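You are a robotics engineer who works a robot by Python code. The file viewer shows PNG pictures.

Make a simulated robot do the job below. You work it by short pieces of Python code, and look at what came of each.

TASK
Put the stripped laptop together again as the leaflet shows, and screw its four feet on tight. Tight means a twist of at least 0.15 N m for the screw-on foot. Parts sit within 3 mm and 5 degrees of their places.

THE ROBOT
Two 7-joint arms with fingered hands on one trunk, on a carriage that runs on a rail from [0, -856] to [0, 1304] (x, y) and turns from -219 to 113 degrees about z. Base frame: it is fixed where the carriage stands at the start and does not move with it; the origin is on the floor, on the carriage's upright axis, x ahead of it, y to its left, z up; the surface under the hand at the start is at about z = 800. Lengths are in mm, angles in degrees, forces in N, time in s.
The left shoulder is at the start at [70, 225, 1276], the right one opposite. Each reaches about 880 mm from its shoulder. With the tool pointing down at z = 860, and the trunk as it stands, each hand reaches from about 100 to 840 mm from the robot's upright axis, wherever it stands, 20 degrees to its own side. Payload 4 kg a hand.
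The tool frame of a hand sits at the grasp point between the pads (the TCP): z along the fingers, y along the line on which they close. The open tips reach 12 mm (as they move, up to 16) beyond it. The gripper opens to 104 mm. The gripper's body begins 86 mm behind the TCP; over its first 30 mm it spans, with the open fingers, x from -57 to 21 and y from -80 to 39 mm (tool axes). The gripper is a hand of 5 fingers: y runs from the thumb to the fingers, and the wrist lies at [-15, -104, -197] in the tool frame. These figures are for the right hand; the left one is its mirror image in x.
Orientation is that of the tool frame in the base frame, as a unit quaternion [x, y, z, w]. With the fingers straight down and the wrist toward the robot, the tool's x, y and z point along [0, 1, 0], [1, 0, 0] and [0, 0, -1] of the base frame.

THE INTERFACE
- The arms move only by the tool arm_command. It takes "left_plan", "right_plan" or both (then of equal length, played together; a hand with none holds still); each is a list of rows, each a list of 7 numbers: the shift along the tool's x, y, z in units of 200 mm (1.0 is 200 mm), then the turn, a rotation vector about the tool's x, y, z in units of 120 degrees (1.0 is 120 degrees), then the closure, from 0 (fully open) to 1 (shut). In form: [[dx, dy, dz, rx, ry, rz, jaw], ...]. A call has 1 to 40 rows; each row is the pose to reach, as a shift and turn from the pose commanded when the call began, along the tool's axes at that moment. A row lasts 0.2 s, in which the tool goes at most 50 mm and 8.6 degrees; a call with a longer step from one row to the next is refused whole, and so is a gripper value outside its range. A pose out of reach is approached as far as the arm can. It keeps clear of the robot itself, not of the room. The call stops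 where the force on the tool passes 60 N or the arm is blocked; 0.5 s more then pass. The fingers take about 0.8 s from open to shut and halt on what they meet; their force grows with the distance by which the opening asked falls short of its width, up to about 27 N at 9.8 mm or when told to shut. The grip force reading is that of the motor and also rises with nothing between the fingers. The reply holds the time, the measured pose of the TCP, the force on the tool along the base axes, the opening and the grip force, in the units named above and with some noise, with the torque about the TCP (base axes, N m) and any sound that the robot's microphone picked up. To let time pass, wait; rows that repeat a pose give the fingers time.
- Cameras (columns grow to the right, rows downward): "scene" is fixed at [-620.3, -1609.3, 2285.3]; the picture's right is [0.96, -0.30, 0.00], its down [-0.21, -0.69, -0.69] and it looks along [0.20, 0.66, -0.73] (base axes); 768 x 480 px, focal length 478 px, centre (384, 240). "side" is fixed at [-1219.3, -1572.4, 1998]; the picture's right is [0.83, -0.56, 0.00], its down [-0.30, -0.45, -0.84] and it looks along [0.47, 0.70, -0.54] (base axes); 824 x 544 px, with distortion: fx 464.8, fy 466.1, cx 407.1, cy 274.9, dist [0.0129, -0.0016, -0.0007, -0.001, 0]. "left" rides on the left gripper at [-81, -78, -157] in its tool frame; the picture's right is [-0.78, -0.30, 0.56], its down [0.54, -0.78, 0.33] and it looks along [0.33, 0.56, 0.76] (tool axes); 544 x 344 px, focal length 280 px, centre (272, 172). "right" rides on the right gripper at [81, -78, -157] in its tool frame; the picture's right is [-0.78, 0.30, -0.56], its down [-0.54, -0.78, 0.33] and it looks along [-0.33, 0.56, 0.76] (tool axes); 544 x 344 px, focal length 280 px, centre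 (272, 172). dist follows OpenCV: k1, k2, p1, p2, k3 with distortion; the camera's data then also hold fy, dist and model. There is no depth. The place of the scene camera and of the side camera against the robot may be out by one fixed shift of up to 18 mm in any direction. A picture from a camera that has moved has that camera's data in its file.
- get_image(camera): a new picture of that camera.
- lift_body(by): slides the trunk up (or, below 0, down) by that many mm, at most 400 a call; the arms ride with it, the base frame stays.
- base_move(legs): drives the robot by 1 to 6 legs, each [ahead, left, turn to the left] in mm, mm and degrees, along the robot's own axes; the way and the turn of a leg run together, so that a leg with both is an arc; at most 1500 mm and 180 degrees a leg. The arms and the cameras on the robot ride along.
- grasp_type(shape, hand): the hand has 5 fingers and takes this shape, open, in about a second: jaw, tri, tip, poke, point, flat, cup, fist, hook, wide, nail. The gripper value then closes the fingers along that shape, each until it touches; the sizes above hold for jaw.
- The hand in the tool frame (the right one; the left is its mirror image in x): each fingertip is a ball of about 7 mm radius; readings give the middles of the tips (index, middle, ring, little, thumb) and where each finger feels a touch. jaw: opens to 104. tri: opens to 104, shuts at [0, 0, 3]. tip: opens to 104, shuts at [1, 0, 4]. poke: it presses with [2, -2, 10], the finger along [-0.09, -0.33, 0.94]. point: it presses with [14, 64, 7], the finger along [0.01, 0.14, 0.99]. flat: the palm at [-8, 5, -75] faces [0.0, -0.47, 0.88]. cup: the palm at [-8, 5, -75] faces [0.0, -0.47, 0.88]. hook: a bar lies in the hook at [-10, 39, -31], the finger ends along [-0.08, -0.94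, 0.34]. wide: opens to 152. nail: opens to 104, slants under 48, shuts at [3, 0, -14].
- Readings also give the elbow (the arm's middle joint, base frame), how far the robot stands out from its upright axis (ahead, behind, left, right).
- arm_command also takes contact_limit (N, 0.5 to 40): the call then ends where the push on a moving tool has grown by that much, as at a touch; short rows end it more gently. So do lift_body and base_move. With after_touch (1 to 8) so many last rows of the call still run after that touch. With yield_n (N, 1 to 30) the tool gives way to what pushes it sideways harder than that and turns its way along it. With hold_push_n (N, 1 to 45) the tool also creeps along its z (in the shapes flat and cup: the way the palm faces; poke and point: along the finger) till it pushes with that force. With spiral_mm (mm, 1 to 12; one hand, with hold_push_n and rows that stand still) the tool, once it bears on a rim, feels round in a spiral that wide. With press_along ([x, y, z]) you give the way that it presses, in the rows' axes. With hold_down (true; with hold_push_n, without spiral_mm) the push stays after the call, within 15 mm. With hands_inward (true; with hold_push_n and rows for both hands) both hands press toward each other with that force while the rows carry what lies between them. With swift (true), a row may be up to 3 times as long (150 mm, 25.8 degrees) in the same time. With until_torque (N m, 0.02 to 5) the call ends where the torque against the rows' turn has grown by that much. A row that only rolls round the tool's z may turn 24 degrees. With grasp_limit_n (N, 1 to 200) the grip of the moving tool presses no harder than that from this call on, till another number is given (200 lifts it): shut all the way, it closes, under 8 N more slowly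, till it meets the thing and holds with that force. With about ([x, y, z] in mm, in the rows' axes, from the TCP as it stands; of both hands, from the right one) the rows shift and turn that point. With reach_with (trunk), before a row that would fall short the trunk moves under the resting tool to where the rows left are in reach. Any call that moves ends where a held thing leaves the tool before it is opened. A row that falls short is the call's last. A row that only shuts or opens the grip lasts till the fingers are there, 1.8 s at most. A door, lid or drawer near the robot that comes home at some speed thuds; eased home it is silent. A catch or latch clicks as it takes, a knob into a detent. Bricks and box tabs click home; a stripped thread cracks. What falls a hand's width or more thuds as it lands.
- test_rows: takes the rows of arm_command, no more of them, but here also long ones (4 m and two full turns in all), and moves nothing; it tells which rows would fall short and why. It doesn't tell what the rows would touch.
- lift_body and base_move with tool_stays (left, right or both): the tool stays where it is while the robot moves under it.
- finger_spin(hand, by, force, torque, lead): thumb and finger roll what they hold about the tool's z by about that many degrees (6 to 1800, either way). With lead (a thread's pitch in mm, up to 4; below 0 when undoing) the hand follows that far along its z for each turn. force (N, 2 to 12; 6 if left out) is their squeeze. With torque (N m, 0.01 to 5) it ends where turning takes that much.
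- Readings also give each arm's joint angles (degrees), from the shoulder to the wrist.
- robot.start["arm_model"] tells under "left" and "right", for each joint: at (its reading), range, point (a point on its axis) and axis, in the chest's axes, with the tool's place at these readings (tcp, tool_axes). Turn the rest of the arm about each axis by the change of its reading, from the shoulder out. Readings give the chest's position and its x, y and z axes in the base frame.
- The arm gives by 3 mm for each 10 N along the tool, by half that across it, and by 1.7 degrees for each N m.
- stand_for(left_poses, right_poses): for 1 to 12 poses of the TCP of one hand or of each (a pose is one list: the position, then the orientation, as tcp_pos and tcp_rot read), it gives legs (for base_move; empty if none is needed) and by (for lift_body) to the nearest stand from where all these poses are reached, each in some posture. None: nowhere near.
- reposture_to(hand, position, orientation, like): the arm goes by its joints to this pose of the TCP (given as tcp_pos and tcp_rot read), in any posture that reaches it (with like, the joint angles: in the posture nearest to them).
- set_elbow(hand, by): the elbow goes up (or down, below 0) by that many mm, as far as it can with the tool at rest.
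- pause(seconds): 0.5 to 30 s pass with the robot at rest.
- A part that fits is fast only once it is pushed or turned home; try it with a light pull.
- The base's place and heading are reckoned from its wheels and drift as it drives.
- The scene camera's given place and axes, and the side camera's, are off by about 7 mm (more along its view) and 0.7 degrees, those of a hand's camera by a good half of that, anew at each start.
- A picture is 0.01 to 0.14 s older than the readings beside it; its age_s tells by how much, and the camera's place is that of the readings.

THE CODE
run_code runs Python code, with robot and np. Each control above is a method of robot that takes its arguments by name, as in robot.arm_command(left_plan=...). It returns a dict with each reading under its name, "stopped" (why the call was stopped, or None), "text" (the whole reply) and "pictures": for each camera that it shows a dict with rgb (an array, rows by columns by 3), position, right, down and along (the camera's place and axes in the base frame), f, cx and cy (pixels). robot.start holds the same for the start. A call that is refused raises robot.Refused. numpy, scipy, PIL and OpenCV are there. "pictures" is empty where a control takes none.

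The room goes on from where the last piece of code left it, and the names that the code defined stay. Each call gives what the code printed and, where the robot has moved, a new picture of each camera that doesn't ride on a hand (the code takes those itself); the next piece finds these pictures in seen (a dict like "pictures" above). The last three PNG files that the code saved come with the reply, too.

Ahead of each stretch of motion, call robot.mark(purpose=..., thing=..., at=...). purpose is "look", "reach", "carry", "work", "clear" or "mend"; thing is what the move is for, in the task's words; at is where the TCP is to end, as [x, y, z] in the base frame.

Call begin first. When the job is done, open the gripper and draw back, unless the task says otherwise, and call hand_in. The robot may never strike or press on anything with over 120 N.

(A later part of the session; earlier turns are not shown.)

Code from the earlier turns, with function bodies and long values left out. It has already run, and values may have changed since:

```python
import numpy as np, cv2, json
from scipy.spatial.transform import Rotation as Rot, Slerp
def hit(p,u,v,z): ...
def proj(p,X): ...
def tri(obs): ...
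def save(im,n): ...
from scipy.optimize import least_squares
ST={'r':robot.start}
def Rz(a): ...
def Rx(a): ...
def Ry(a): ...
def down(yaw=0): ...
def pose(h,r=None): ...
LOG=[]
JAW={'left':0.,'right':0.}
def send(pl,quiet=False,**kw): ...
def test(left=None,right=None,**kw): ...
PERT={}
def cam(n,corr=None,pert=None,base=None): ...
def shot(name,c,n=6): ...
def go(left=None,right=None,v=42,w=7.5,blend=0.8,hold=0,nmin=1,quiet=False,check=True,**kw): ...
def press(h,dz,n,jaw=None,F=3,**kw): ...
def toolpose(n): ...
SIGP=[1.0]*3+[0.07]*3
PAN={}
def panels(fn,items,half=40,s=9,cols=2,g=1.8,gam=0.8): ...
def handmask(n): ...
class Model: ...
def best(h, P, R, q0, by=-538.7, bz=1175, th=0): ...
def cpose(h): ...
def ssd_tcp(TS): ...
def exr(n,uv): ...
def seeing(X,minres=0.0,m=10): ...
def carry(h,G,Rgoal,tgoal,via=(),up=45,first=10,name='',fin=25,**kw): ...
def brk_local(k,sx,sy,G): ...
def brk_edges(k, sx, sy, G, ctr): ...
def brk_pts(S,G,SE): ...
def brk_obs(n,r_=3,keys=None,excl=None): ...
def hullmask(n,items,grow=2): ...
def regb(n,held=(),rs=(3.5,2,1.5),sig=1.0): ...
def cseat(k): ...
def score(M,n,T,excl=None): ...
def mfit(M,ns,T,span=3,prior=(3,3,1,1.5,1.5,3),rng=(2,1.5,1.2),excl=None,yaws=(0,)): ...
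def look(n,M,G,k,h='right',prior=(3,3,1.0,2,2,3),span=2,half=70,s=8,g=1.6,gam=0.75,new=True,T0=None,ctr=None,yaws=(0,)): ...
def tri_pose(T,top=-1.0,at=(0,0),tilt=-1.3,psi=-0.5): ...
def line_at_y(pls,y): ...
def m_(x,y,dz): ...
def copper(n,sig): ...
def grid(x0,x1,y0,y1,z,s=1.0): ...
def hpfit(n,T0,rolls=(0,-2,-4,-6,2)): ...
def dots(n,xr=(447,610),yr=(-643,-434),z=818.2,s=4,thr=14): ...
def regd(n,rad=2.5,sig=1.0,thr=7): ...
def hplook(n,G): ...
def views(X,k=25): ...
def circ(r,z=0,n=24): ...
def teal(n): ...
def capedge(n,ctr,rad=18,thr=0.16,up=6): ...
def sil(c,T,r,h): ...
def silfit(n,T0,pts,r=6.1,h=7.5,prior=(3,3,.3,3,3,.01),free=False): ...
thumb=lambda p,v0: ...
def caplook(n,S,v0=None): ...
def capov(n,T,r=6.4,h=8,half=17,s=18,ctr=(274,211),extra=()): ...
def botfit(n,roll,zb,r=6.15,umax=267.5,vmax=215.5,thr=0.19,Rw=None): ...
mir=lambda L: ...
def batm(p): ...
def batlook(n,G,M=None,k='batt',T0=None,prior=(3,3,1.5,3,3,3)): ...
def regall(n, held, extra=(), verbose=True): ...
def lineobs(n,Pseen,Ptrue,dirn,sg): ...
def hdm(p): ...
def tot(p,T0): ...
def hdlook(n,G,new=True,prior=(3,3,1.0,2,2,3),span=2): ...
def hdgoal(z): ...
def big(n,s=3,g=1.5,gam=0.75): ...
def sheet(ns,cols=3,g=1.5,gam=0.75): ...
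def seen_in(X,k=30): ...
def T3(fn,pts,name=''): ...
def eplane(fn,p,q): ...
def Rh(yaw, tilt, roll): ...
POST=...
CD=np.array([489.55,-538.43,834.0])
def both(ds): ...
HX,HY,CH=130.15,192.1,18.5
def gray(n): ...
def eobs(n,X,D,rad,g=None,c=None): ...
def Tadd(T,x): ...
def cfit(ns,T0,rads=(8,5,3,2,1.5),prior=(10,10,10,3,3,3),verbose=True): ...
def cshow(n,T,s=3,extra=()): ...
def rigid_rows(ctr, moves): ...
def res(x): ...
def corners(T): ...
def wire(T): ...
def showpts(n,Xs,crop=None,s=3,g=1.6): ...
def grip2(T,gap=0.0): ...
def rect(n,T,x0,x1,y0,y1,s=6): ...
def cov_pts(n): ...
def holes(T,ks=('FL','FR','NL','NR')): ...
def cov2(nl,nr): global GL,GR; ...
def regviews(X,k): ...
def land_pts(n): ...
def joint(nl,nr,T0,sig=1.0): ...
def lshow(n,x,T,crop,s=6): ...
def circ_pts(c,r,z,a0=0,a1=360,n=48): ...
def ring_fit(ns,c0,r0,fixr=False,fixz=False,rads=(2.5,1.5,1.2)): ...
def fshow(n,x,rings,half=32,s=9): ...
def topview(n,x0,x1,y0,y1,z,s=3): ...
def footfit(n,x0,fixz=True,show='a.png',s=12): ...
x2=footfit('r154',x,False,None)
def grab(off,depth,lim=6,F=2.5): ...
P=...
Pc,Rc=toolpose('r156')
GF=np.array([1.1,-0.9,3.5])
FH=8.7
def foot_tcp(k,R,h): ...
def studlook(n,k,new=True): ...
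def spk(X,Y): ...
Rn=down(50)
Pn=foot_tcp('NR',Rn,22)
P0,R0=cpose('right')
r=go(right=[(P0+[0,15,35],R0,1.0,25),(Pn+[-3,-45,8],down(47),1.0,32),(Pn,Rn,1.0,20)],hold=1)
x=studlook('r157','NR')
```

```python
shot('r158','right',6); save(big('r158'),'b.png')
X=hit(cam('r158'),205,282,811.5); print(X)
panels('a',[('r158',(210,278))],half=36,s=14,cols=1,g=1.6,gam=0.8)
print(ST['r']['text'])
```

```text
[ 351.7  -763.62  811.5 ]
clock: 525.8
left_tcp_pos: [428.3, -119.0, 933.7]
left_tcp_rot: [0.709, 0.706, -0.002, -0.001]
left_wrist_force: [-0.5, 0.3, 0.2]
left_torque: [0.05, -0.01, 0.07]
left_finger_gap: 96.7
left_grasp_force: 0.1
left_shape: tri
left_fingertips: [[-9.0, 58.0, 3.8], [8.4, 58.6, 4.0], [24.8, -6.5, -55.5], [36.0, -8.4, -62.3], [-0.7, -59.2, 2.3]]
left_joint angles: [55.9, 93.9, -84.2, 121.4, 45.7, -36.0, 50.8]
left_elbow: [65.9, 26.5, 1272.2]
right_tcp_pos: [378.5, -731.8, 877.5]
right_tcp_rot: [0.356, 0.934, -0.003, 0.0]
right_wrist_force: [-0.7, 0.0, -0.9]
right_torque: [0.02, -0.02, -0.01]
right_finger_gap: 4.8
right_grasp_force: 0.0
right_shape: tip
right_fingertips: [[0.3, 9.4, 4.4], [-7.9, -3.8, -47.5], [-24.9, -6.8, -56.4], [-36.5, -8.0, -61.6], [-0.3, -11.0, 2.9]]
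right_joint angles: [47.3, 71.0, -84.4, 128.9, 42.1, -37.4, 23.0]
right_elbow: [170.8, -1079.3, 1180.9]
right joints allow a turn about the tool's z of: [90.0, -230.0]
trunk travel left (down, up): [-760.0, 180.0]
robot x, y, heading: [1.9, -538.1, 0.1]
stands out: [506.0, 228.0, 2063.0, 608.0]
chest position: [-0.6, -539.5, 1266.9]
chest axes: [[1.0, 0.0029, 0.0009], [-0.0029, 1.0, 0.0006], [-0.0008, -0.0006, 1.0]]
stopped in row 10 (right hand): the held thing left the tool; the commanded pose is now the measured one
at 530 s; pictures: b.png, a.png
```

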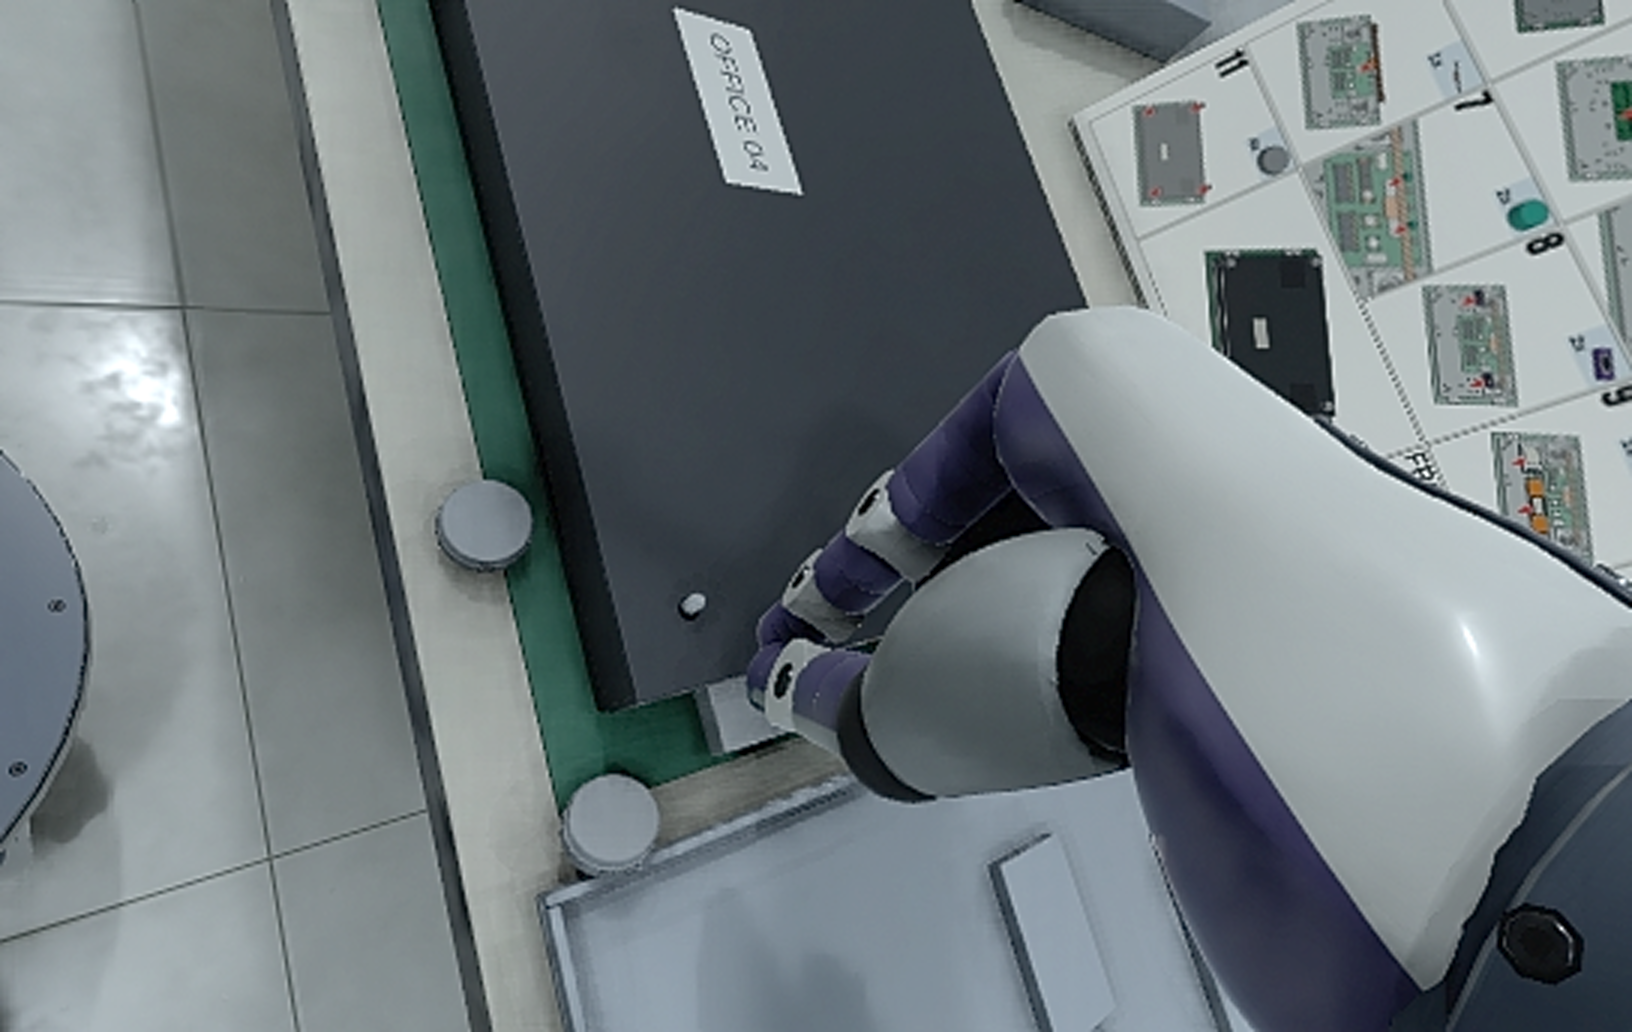

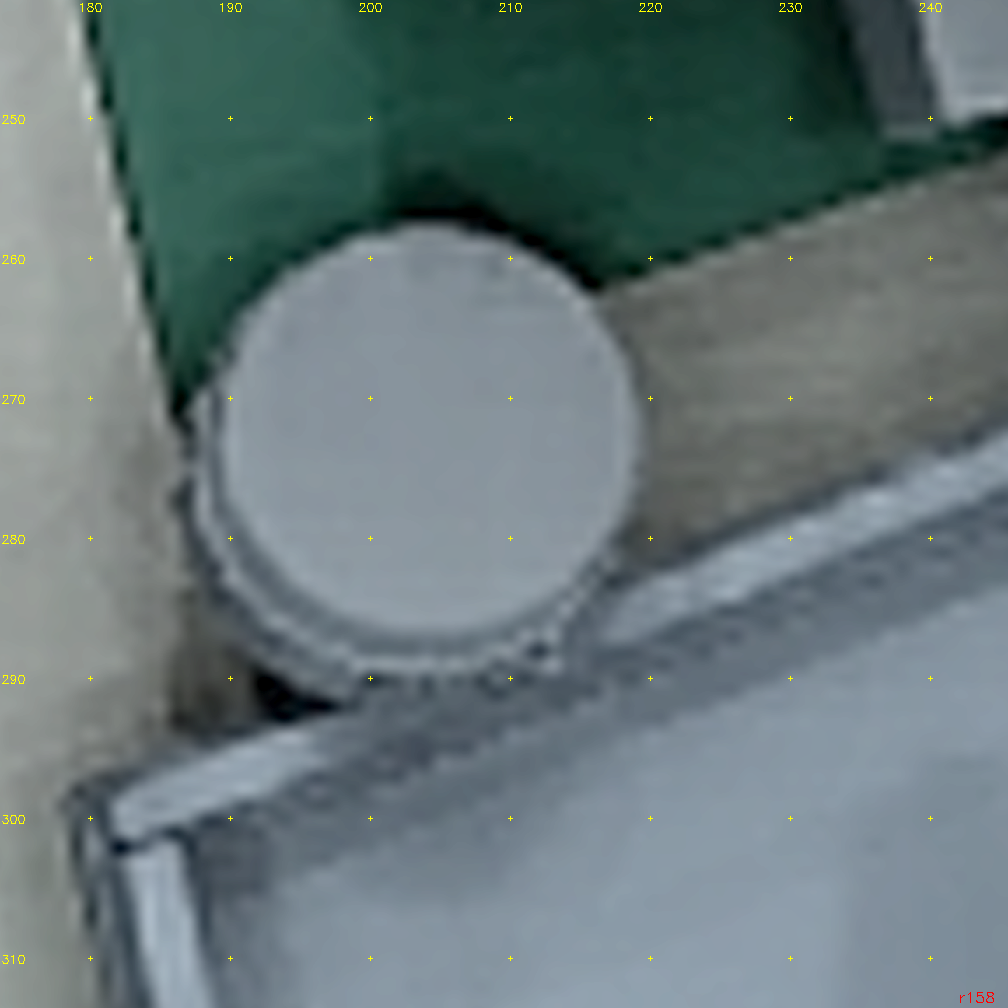

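```python
last=None
for L in LOG:
    if L.get('right_shape')=='nail' and L.get('right_touch') and L['right_grasp_force']>3:
        key=round(L['right_finger_gap']/2)
        if key!=last: print(L['clock'],L['right_tcp_pos'],L['right_finger_gap'],L['right_grasp_force'],'tips',L['right_fingertips'][0],L['right_fingertips'][4],'touch',L['right_touch'][0],L['right_touch'][4])
        last=key
def fcirc(T,r,dz,n=48):
    a=np.radians(np.linspace(0,360,n,endpoint=False)); return np.c_[r*np.cos(a),r*np.sin(a),np.full(n,dz)]@T[0].T+T[1],np.c_[-np.sin(a),np.cos(a),0*a]@T[0].T
def fshowT(n,T,half=30,s=14):
    c=cam(n); u0,v0=np.round(proj(c,T[1]-3*T[0][:,2])).astype(int)-half; im=big(n,s,1.8,0.7); im=np.pad(im,((half*s*2,)*2,(half*s*2,)*2,(0,0)))[(v0+2*half)*s:(v0+4*half)*s,(u0+2*half)*s:(u0+4*half)*s].copy()
    for r_,dz,col in ((11,0,(255,0,255)),(11,-3,(0,255,255)),(12,-3,(255,255,0)),(12,-FH,(255,0,0))):
        for u,v in proj(c,fcirc(T,r_,dz,72)[0]): cv2.circle(im,(int((u-u0+.5)*s),int((v-v0+.5)*s)),1,col,-1)
    return im
# resting pose: rim edge at y=-768.2, z=810.7, mat at 802.6
ims=[]
for tilt in (18,24,30):
    Rf=Rx(-tilt); ztop=802.6+12*np.sin(np.radians(tilt))+FH*np.cos(np.radians(tilt)); t=hit(cam('r158'),204.3,272.2,ztop); T=(Rf,t)
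    b=t-FH*Rf[:,2]; print(tilt,t.round(1),'underside at the rim',(b[2]+(b[1]+768.2)*np.tan(np.radians(tilt))).round(1),'reach',((b[1]+768.2)/np.cos(np.radians(tilt))).round(1)); ims.append(fshowT('r158',T,22,13))
save(np.hstack(ims),'a.png'); print('rim',hit(cam('r158'),230,276.8,810.7),hit(cam('r158'),231,279.6,810.7))
```

```text
29.8 [460.1, -547.2, 828.8] 14.8 3.1 tips [3.1, 13.8, -14.2] [3.1, -16.5, -15.3] touch [0.6, 8.7, -7.7] [-0.4, -10.5, -7.0]
127.7 [532.7, -541.3, 808.9] 0.1 4.6 tips [4.7, 3.2, -14.9] [2.3, -8.0, -15.4] touch [1.6, 18.7, -11.4] None
243.8 [663.2, -934.8, 806.1] 7.2 7.7 tips [2.7, 9.9, -14.1] [2.4, -13.7, -15.5] touch [-0.8, 5.4, -7.9] [-0.3, -7.9, -7.9]
244.8 [663.2, -933.7, 815.6] 6.8 8.7 tips [2.7, 9.9, -14.1] [2.4, -13.7, -15.5] touch [-0.2, 4.1, -8.0] [-0.4, -8.2, -7.5]
253.8 [580.8, -539.5, 815.7] 7.0 8.4 tips [2.7, 9.9, -14.1] [2.3, -13.8, -15.3] touch [-0.9, 5.4, -7.5] [-1.5, -8.3, -7.7]
263.0 [464.7, -878.4, 796.4] 10.7 5.8 tips [3.2, 11.2, -14.3] [1.9, -15.3, -15.9] touch [5.1, 11.0, -10.0] [2.3, -9.1, -11.8]
268.0 [561.7, -497.6, 822.5] 8.2 3.4 tips [4.2, 10.5, -13.5] [1.7, -14.5, -14.2] touch [1.4, 4.9, -14.7] [1.0, -7.4, -13.9]
278.1 [563.0, -497.0, 821.3] 0.0 6.3 tips [5.4, 2.8, -16.0] [2.5, -6.7, -16.1] touch [4.2, 1.7, -11.2] [2.9, -4.4, -11.8]
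286.7 [428.7, -1068.9, 797.0] 8.3 6.4 tips [4.6, 9.5, -14.4] [4.0, -13.1, -15.4] touch [4.0, 7.3, -11.4] [2.2, -8.0, -15.1]
304.4 [565.5, -583.6, 821.1] 0.0 5.9 tips [5.2, 1.5, -16.3] [3.0, -8.4, -16.1] touch [4.1, 0.4, -11.2] None
325.8 [385.3, -983.3, 797.4] 17.4 6.6 tips [3.1, 14.7, -14.1] [3.5, -18.2, -14.6] touch [1.2, 11.4, -9.9] [1.4, -12.0, -11.9]
351.0 [577.7, -1043.0, 805.1] 16.4 6.7 tips [3.6, 15.5, -13.2] [2.9, -17.5, -14.3] touch [1.4, 10.2, -10.8] [2.1, -11.8, -14.2]
18 [ 351.8 -756.4  814.6] underside at the rim 809.3 reach 9.6
24 [ 351.4 -756.3  815.4] underside at the rim 811.2 reach 9.1
30 [ 351.2 -756.3  816.1] underside at the rim 813.0 reach 8.8
rim [ 372.85 -766.91  810.7 ] [ 373.09 -769.22  810.7 ]
at 530 s; pictures: a.png
```

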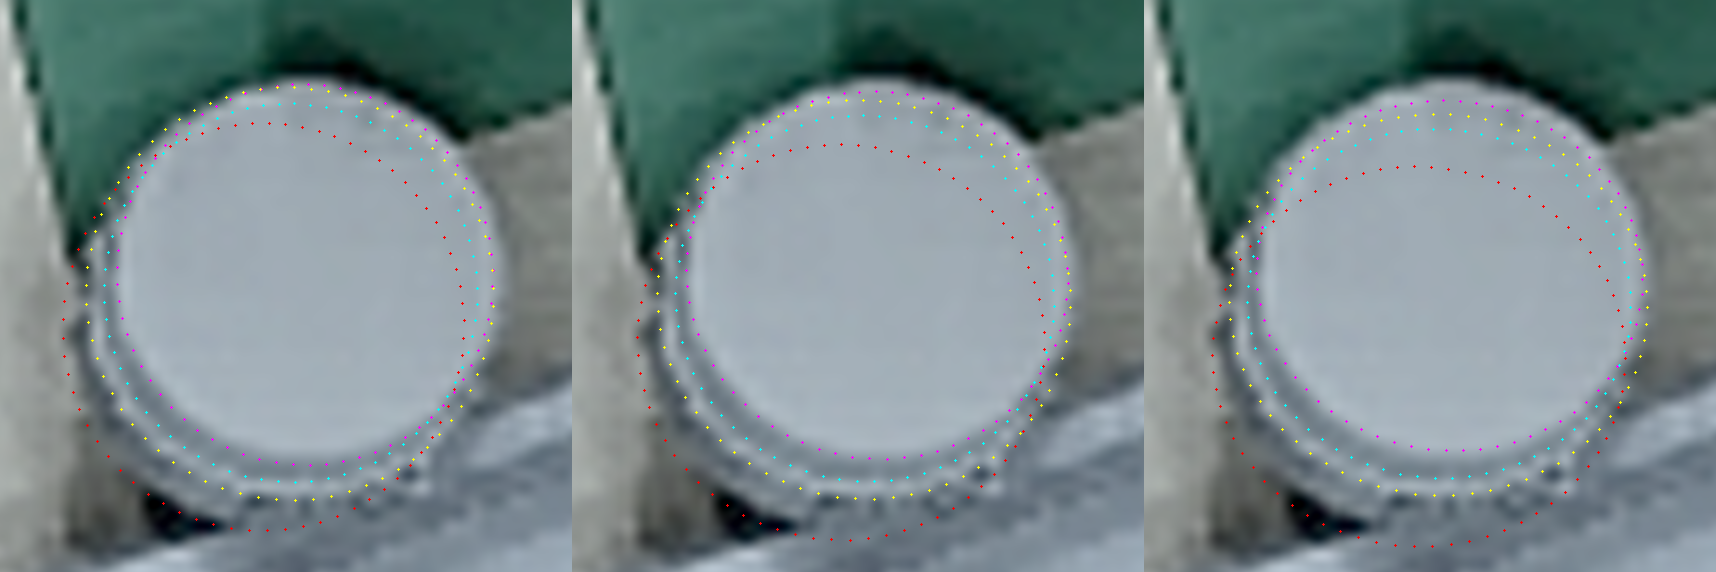

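```python
def footT(ns,T0,rads=(2,1.5,1.2),prior=(3,3,2,12,12),excl=None,verbose=True):
    x=np.zeros(5); mk=lambda x:(Rot.from_rotvec(np.radians([x[3],x[4],0])).as_matrix()@T0[0],T0[1]+x[:3])
    for rad in rads:
        T=mk(x); obs=[]
        for n in ns:
            c=cam(n); v=T[0].T@(c['position']-T[1]); a=np.radians(np.linspace(0,360,72,endpoint=False)); f=(np.cos(a)*v[0]+np.sin(a)*v[1])/abs(v[2]); L=[]
            for r_,dz,m in ((11,0,(f>0.15)|(f<-0.45)),(12,-3,(f>-0.2)&(f<0.05)),(12,-FH,f>0.25)):
                L.append((np.c_[r_*np.cos(a),r_*np.sin(a),0*a+dz][m],np.c_[-np.sin(a),np.cos(a),0*a][m]))
            X=np.vstack([l[0] for l in L]); D=np.vstack([l[1] for l in L]); q,nn,ok=eobs(n,X@T[0].T+T[1],D@T[0].T,rad)
            if excl is not None: ok&=~excl(n,q)
            obs.append((c,X[ok],q[ok],nn[ok]))
        def res(x):
            T=mk(x); e=np.concatenate([((proj(c,X@T[0].T+T[1])-q)*nn).sum(1) for c,X,q,nn in obs]); return np.r_[np.sign(e)*.35*np.sqrt(np.log1p((e/.35)**2))/0.4,x/np.array(prior)]
        s=least_squares(res,x); x=s.x
    T=mk(x)
    if verbose: print('foot',T[1].round(2),'normal',T[0][:,2].round(3),'tilt %.1f'%np.degrees(np.arccos(T[0][2,2])),'med %.2f'%(np.median(np.abs(s.fun[:-5]))*.4),'cost %.1f'%s.cost,len(s.fun)-5)
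    return T
ims=[]
for tilt in (0,8,16):
    T=footT(['r158'],(Rx(-tilt),hit(cam('r158'),204.5,272,812+tilt*0.2))); ims.append(fshowT('r158',T,22,13))
save(np.hstack(ims),'a.png')
TB_=footT(['r158','r32'],(np.eye(3),np.array([342,-674.5,811.3]))); Tc0=footT(['r155'],(np.eye(3),np.array([367.6,-896.3,815])))
save(np.hstack([fshowT('r158',TB_,22,13),fshowT('r32',TB_,22,13),fshowT('r155',Tc0,22,13)]),'b.png')
```

```text
foot [ 352.94 -756.42  811.5 ] normal [-0.05  0.34  0.94] tilt 20.2 med 0.09 cost 16.3 62
foot [ 352.71 -756.35  812.19] normal [-0.05  0.34  0.94] tilt 20.4 med 0.09 cost 15.2 62
foot [ 352.47 -756.27  812.89] normal [-0.05  0.34  0.94] tilt 20.3 med 0.09 cost 15.9 64
foot [ 339.89 -673.17  807.38] normal [-0.28 -0.04  0.96] tilt 16.7 med 0.23 cost 40.1 105
foot [ 367.9  -897.49  813.79] normal [-0.03  0.05  1.  ] tilt 3.2 med 0.16 cost 15.0 83
at 530 s; pictures: a.png, b.png
```

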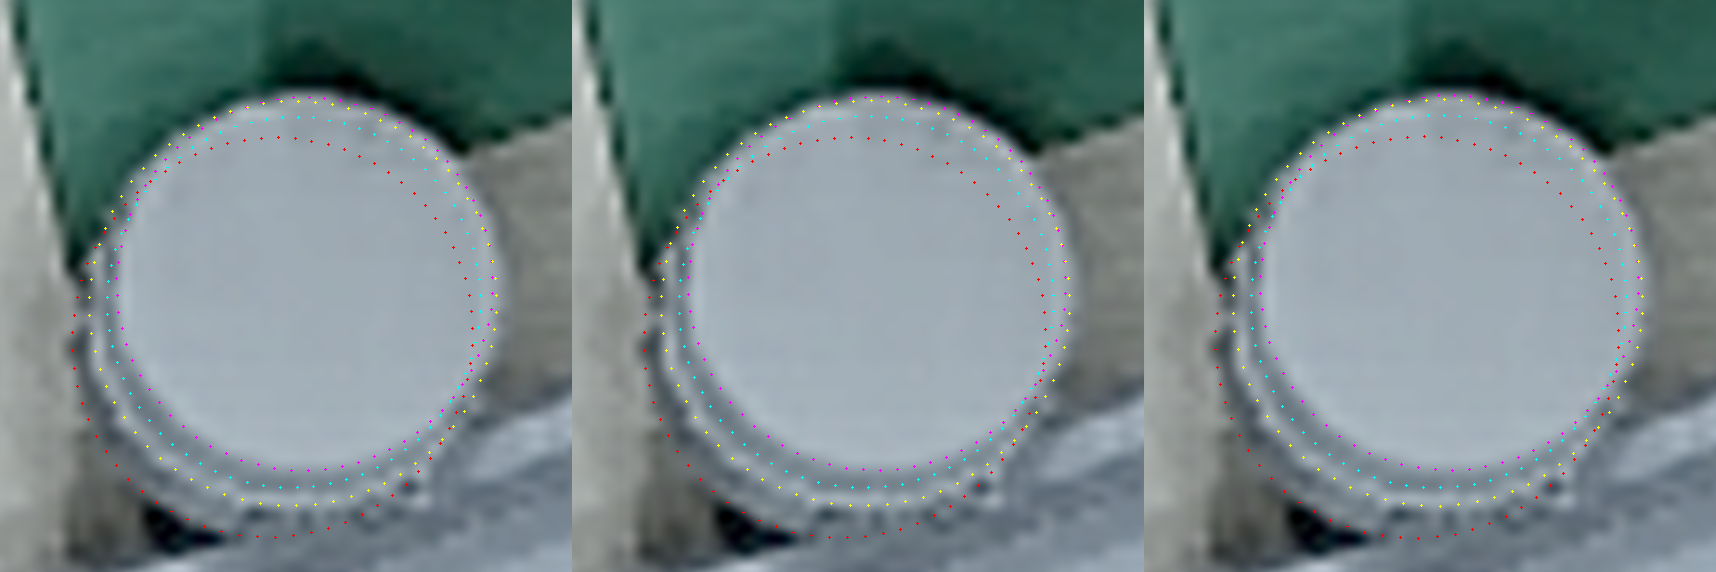

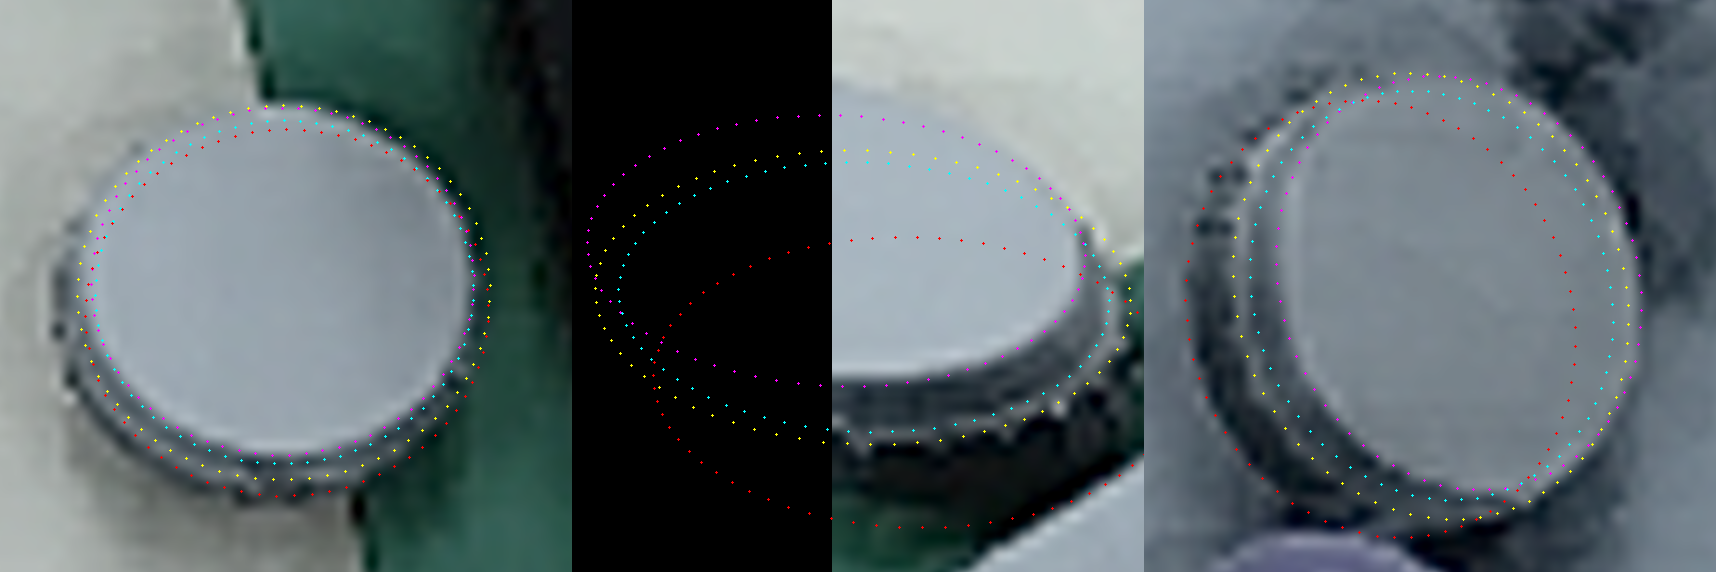

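```python
TC=(Rx(-20.3)@Ry(-2),np.array([351.9,-756.3,814.8]))
Rn=TC[0]@down(6); GF=np.array([0.1,-1.2,-0.4])
Pn=TC[1]-Rn@GF; print(Pn,[(Pn+Rn@np.array(t)).round(1) for t in ([0.7,21,4.3],[0.1,-23.5,3.4],[4.3,-27,12.9],[-4.1,-27,12.9])])
for bz in (1266,1320): print(best('right',Pn,Rn,np.array([45,70,-84,129,20,-50,60.]),-538.7,bz))
P0,R0=pose('right')
W=[(Pn-30*Rn[:,2]+[0,-6,8],Rn,0.68,25),(Pn-14*Rn[:,2],Rn,0.68,12)]
t=test(right=W+[(Pn,Rn,0.68,10)])
```

```text
[ 353.12 -756.4   814.46] [array([ 374.1, -754.9,  810.1]), array([ 329.9, -760.1,  811.3]), array([ 326.3, -759.8,  801. ]), array([ 327.2, -767.7,  803.9])]
(14, 0.0, [20, 51, -74, 130, -9, -88, 65])
(24, 0.0, [23, 49, -83, 120, -12, -83, 72])
12 rows: every row is in reach
right fingertips at the last pose, as now bent (base frame): [[357.0, -755.0, 808.0], [351.0, -743.0, 871.0], [351.0, -757.0, 883.0], [351.0, -767.0, 891.0], [347.0, -758.0, 810.0]]
at 532 s; pictures: scene, side
```

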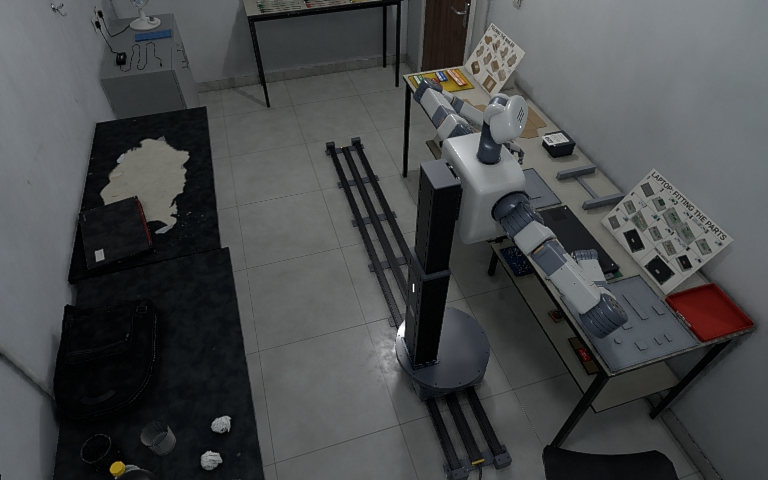

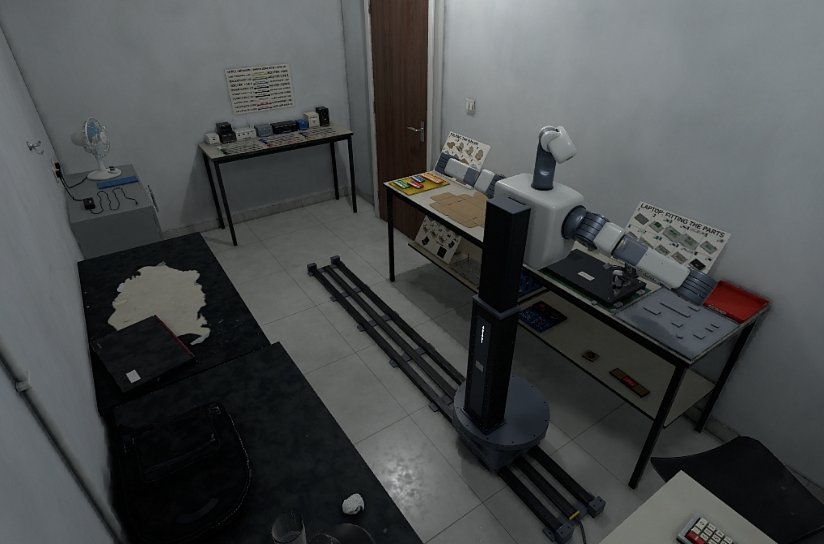

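```python
robot.mark(purpose='mend',thing='screw-on foot',at=Pn.tolist())
r=go(right=W,hold=1); print(r['right_fingertips'])
shot('r159','right',5); T2=footT(['r159'],TC,rads=(3,2,1.5,1.2),prior=(3,3,0.3,4,4)); Pc,Rc=toolpose('r159'); print(Rc.T@(T2[1]-Pc),Rc.T@T2[0][:,2])
save(fshowT('r159',T2,40,11),'a.png'); save(big('r159'),'b.png')
```

```text
t=535.1 stopped=None
 right [ 354.6 -750.6  825.7] yaw 6.4 tilt 20.4 F [0.4, 0.8, 0.7] T [0.0, 0.0, 0.0] gap 29.4 grip 0.0 q [27, 52, -82, 131, -7, -91, 68]
  | right joints allow a turn about the tool's z of: [90.0, -280.0]
[[-0.3, 22.8, 4.4], [-8.3, -3.8, -47.0], [-24.9, -6.8, -56.4], [-35.9, -9.3, -61.4], [0.0, -23.4, 3.6]]
foot [ 352.02 -756.35  814.94] normal [-0.03  0.49  0.87] tilt 29.7 med 0.29 cost 29.9 68
[ 0.82 -2.42 13.52] [ 0.16  0.02 -0.99]
at 536 s; pictures: scene, side, a.png, b.png
```

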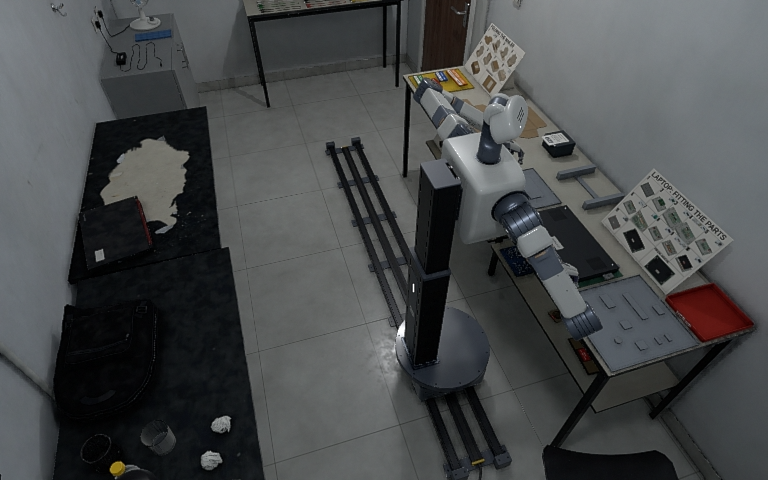

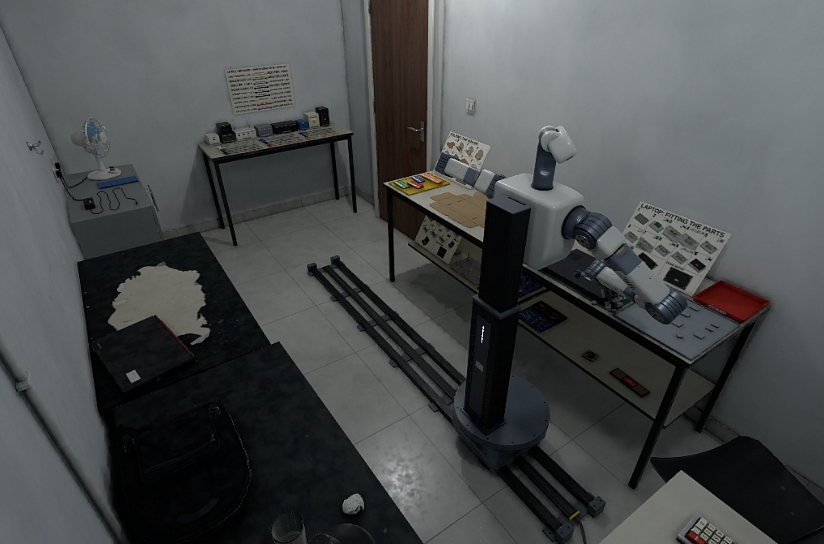

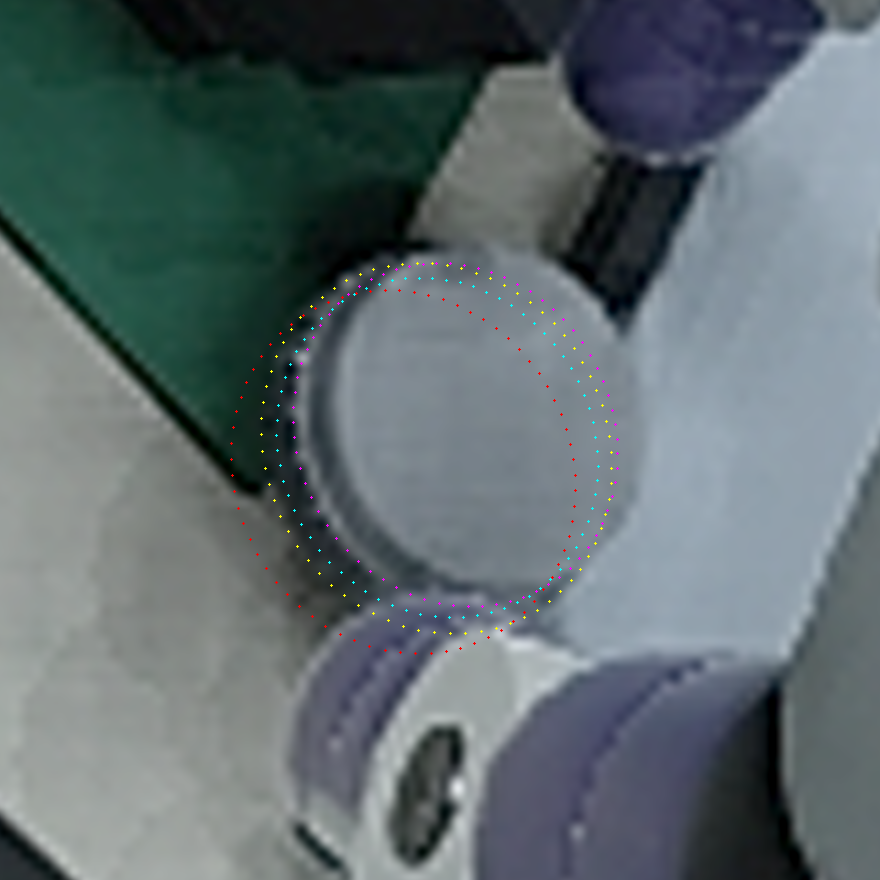

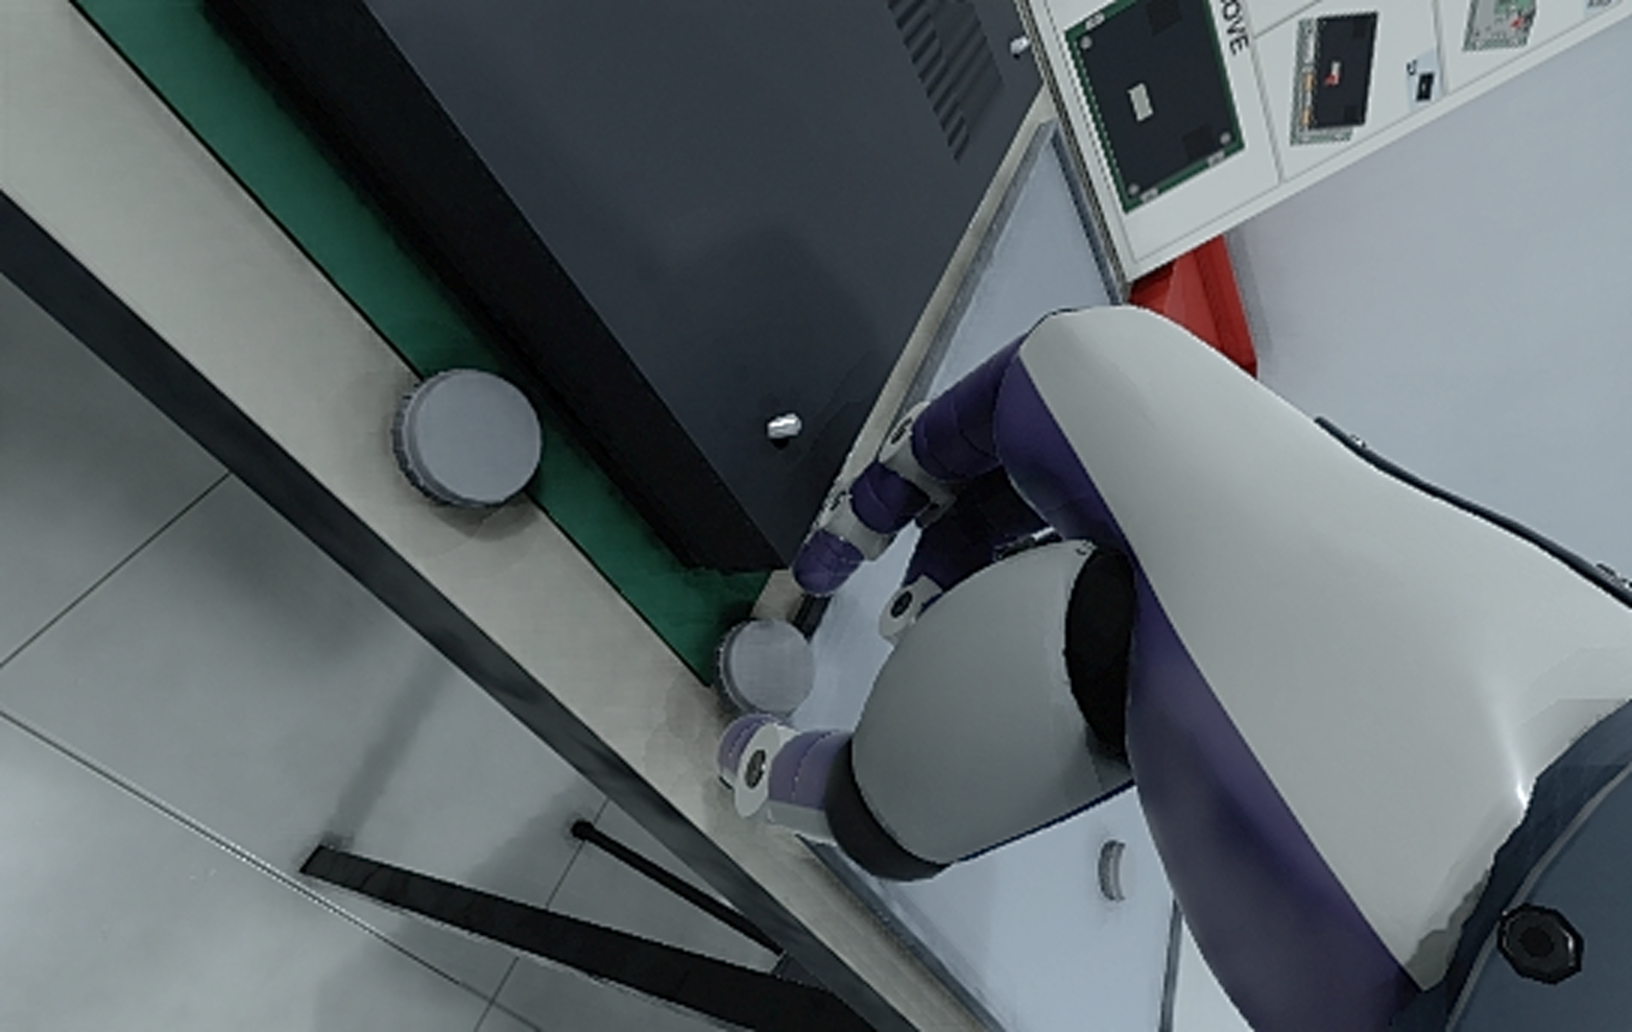

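```python
TCOV=(Rz(0.1),CD+[-0.9,-0.35,0.0])
def reg_cov(n,rads=(3,2,1.5),verbose=True,near=None,maxd=170):
    S=[]; 
    for sy in (-1,1):
        for x in np.arange(-126,127,4): S.append((TCOV[0]@[x,sy*HY,0]+TCOV[1],[1,0,0]))
        for x in np.r_[np.arange(348,386,3),np.arange(436,545,6),np.arange(596,632,3)]: S.append(([x,-538.38+sy*215,802.6],[1,0,0]))
    for sx in (-1,1):
        for y in np.arange(-188,189,4): S.append((TCOV[0]@[sx*HX,y,0]+TCOV[1],[0,1,0]))
        for y in np.arange(-750,-326,6): S.append(([489.6+sx*145.1,y,802.6],[0,1,0]))
    X=np.array([s[0] for s in S],float); D=np.array([s[1] for s in S],float); PERT.pop(n,None); c=cam(n); P,R=toolpose(n)
    keep=(np.linalg.norm((X-(P if near is None else near))[:,:2],axis=1)<maxd)&((X-c['position'])@c['along']>50)
    # mat points hidden by the cover
    low=X[:,2]<810; t=(834-X[:,2])/(c['position'][2]-X[:,2]); Hh=X+(c['position']-X)*t[:,None]
    for f in (1,0.6,0.3): Hf=X+(Hh-X)*f; keep&=~(low&(np.abs(Hf[:,0]-TCOV[1][0])<HX+2)&(np.abs(Hf[:,1]-TCOV[1][1])<HY+2))
    uv=proj(c,X); hm=cv2.dilate(handmask(n).astype(np.uint8),np.ones((9,9),np.uint8))>0
    keep&=~hm[np.clip(uv[:,1].astype(int),0,343),np.clip(uv[:,0].astype(int),0,543)]&(np.linalg.norm(uv-proj(c,P),axis=1)>38)
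    X,D=X[keep],D[keep]; x=np.zeros(6); g=gray(n)
    for rad in rads:
        q,nn,ok=eobs(n,X,D,rad,g,cam(n,pert=x))
        def res(x):
            e=((proj(cam(n,pert=x),X)-q)*nn).sum(1)[ok]; sc=max(0.35,rad/4); return np.r_[np.sign(e)*sc*np.sqrt(np.log1p((e/sc)**2))/0.5,x/SIGP]
        s=least_squares(res,x); x=s.x
    PERT[n]=x
    if verbose: print('reg_cov',n,ok.sum(),'med %.2f'%(np.median(np.abs(s.fun[:-6]))*.5),'shift',(cam(n)['position']-c['position']).round(2))
reg_cov('r158'); reg_cov('r159')
u,v=np.round(proj(cam('r159',pert=np.zeros(6)),T2[1]-3*T2[0][:,2])).astype(int)-40
X,e_=tri([(cam('r158'),204.5,272),(cam('r159'),u+491/11-.5,v+415/11-.5)]); print(X,e_)
T2=footT(['r158','r159'],(TC[0],X),rads=(1.5,1.2),prior=(2,2,2,6,6)); Pc,Rc=toolpose('r159'); print(Rc.T@(T2[1]-Pc),Rc.T@T2[0][:,2])
Xb,e_=tri([(cam('r158'),485/3-.33,521/3-.33),(cam('r159'),478/3-.33,436/3-.33)]); print(Xb,e_)
TB_=footT(['r158','r159','r32'],(Ry(-6),Xb),rads=(1.5,1.2),prior=(2,2,2,6,6))
save(np.vstack([np.hstack([fshowT(n,T,26,12) for n in ('r158','r159')]) for T in (T2,TB_)]),'a.png')
```

```text
reg_cov r158 81 med 0.12 shift [ 2.03 -0.08 -0.32]
reg_cov r159 71 med 0.08 shift [ 0.86 -0.25 -2.14]
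[ 353.96 -756.38  815.05] [[0.0, -0.0], [-0.0, 0.0]]
foot [ 353.66 -756.14  815.78] normal [-0.05  0.39  0.92] tilt 23.2 med 0.19 cost 45.7 151
[ 0.14 -1.67 10.63] [ 0.05 -0.01 -1.  ]
[ 340.17 -674.53  811.08] [[0.3, -0.2], [-0.2, 0.4]]
foot [ 340.88 -674.77  811.23] normal [-0.14  0.02  0.99] tilt 8.3 med 0.20 cost 47.4 175
at 536 s; pictures: a.png
```

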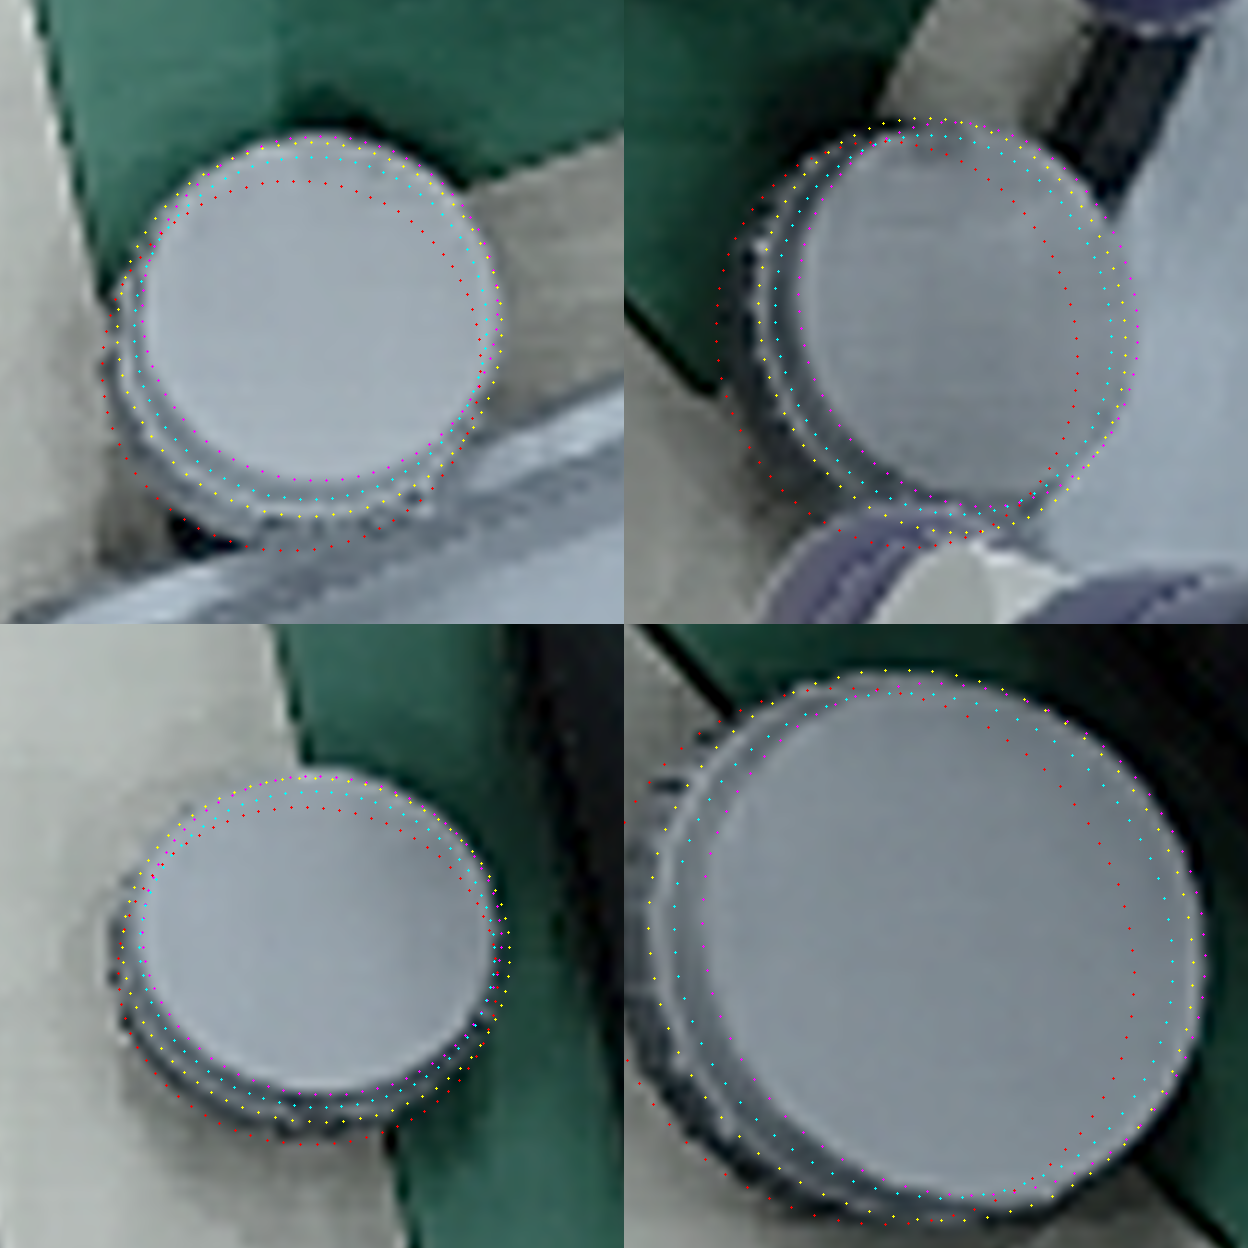

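```python
import inspect
shot('r160','right',6); shot('sc160','scene',4)
reg_cov('r160')
print(toolpose('r160')[0], pose('right')[0])
save(big('r160',3),'a.png'); save(big('sc160',2),'b.png')
print(T2[1],T2[0][:,2]); Pc,Rc=toolpose('r160'); print(Rc.T@(T2[1]-Pc))
save(fshowT('r160',T2),'c.png')
print(ST['r']['right_fingertips'])
```

```text
reg_cov r160 71 med 0.10 shift [ 0.86 -0.26 -2.2 ]
[ 355.03 -752.47  825.77] [ 354.6 -750.6  825.7]
[ 353.66 -756.14  815.78] [-0.05  0.39  0.92]
[ 0.24 -1.7  10.6 ]
[[-0.3, 22.8, 4.4], [-8.3, -3.8, -47.0], [-24.9, -6.8, -56.4], [-35.9, -9.3, -61.4], [0.0, -23.4, 3.6]]
at 540 s; pictures: a.png, b.png, c.png
```

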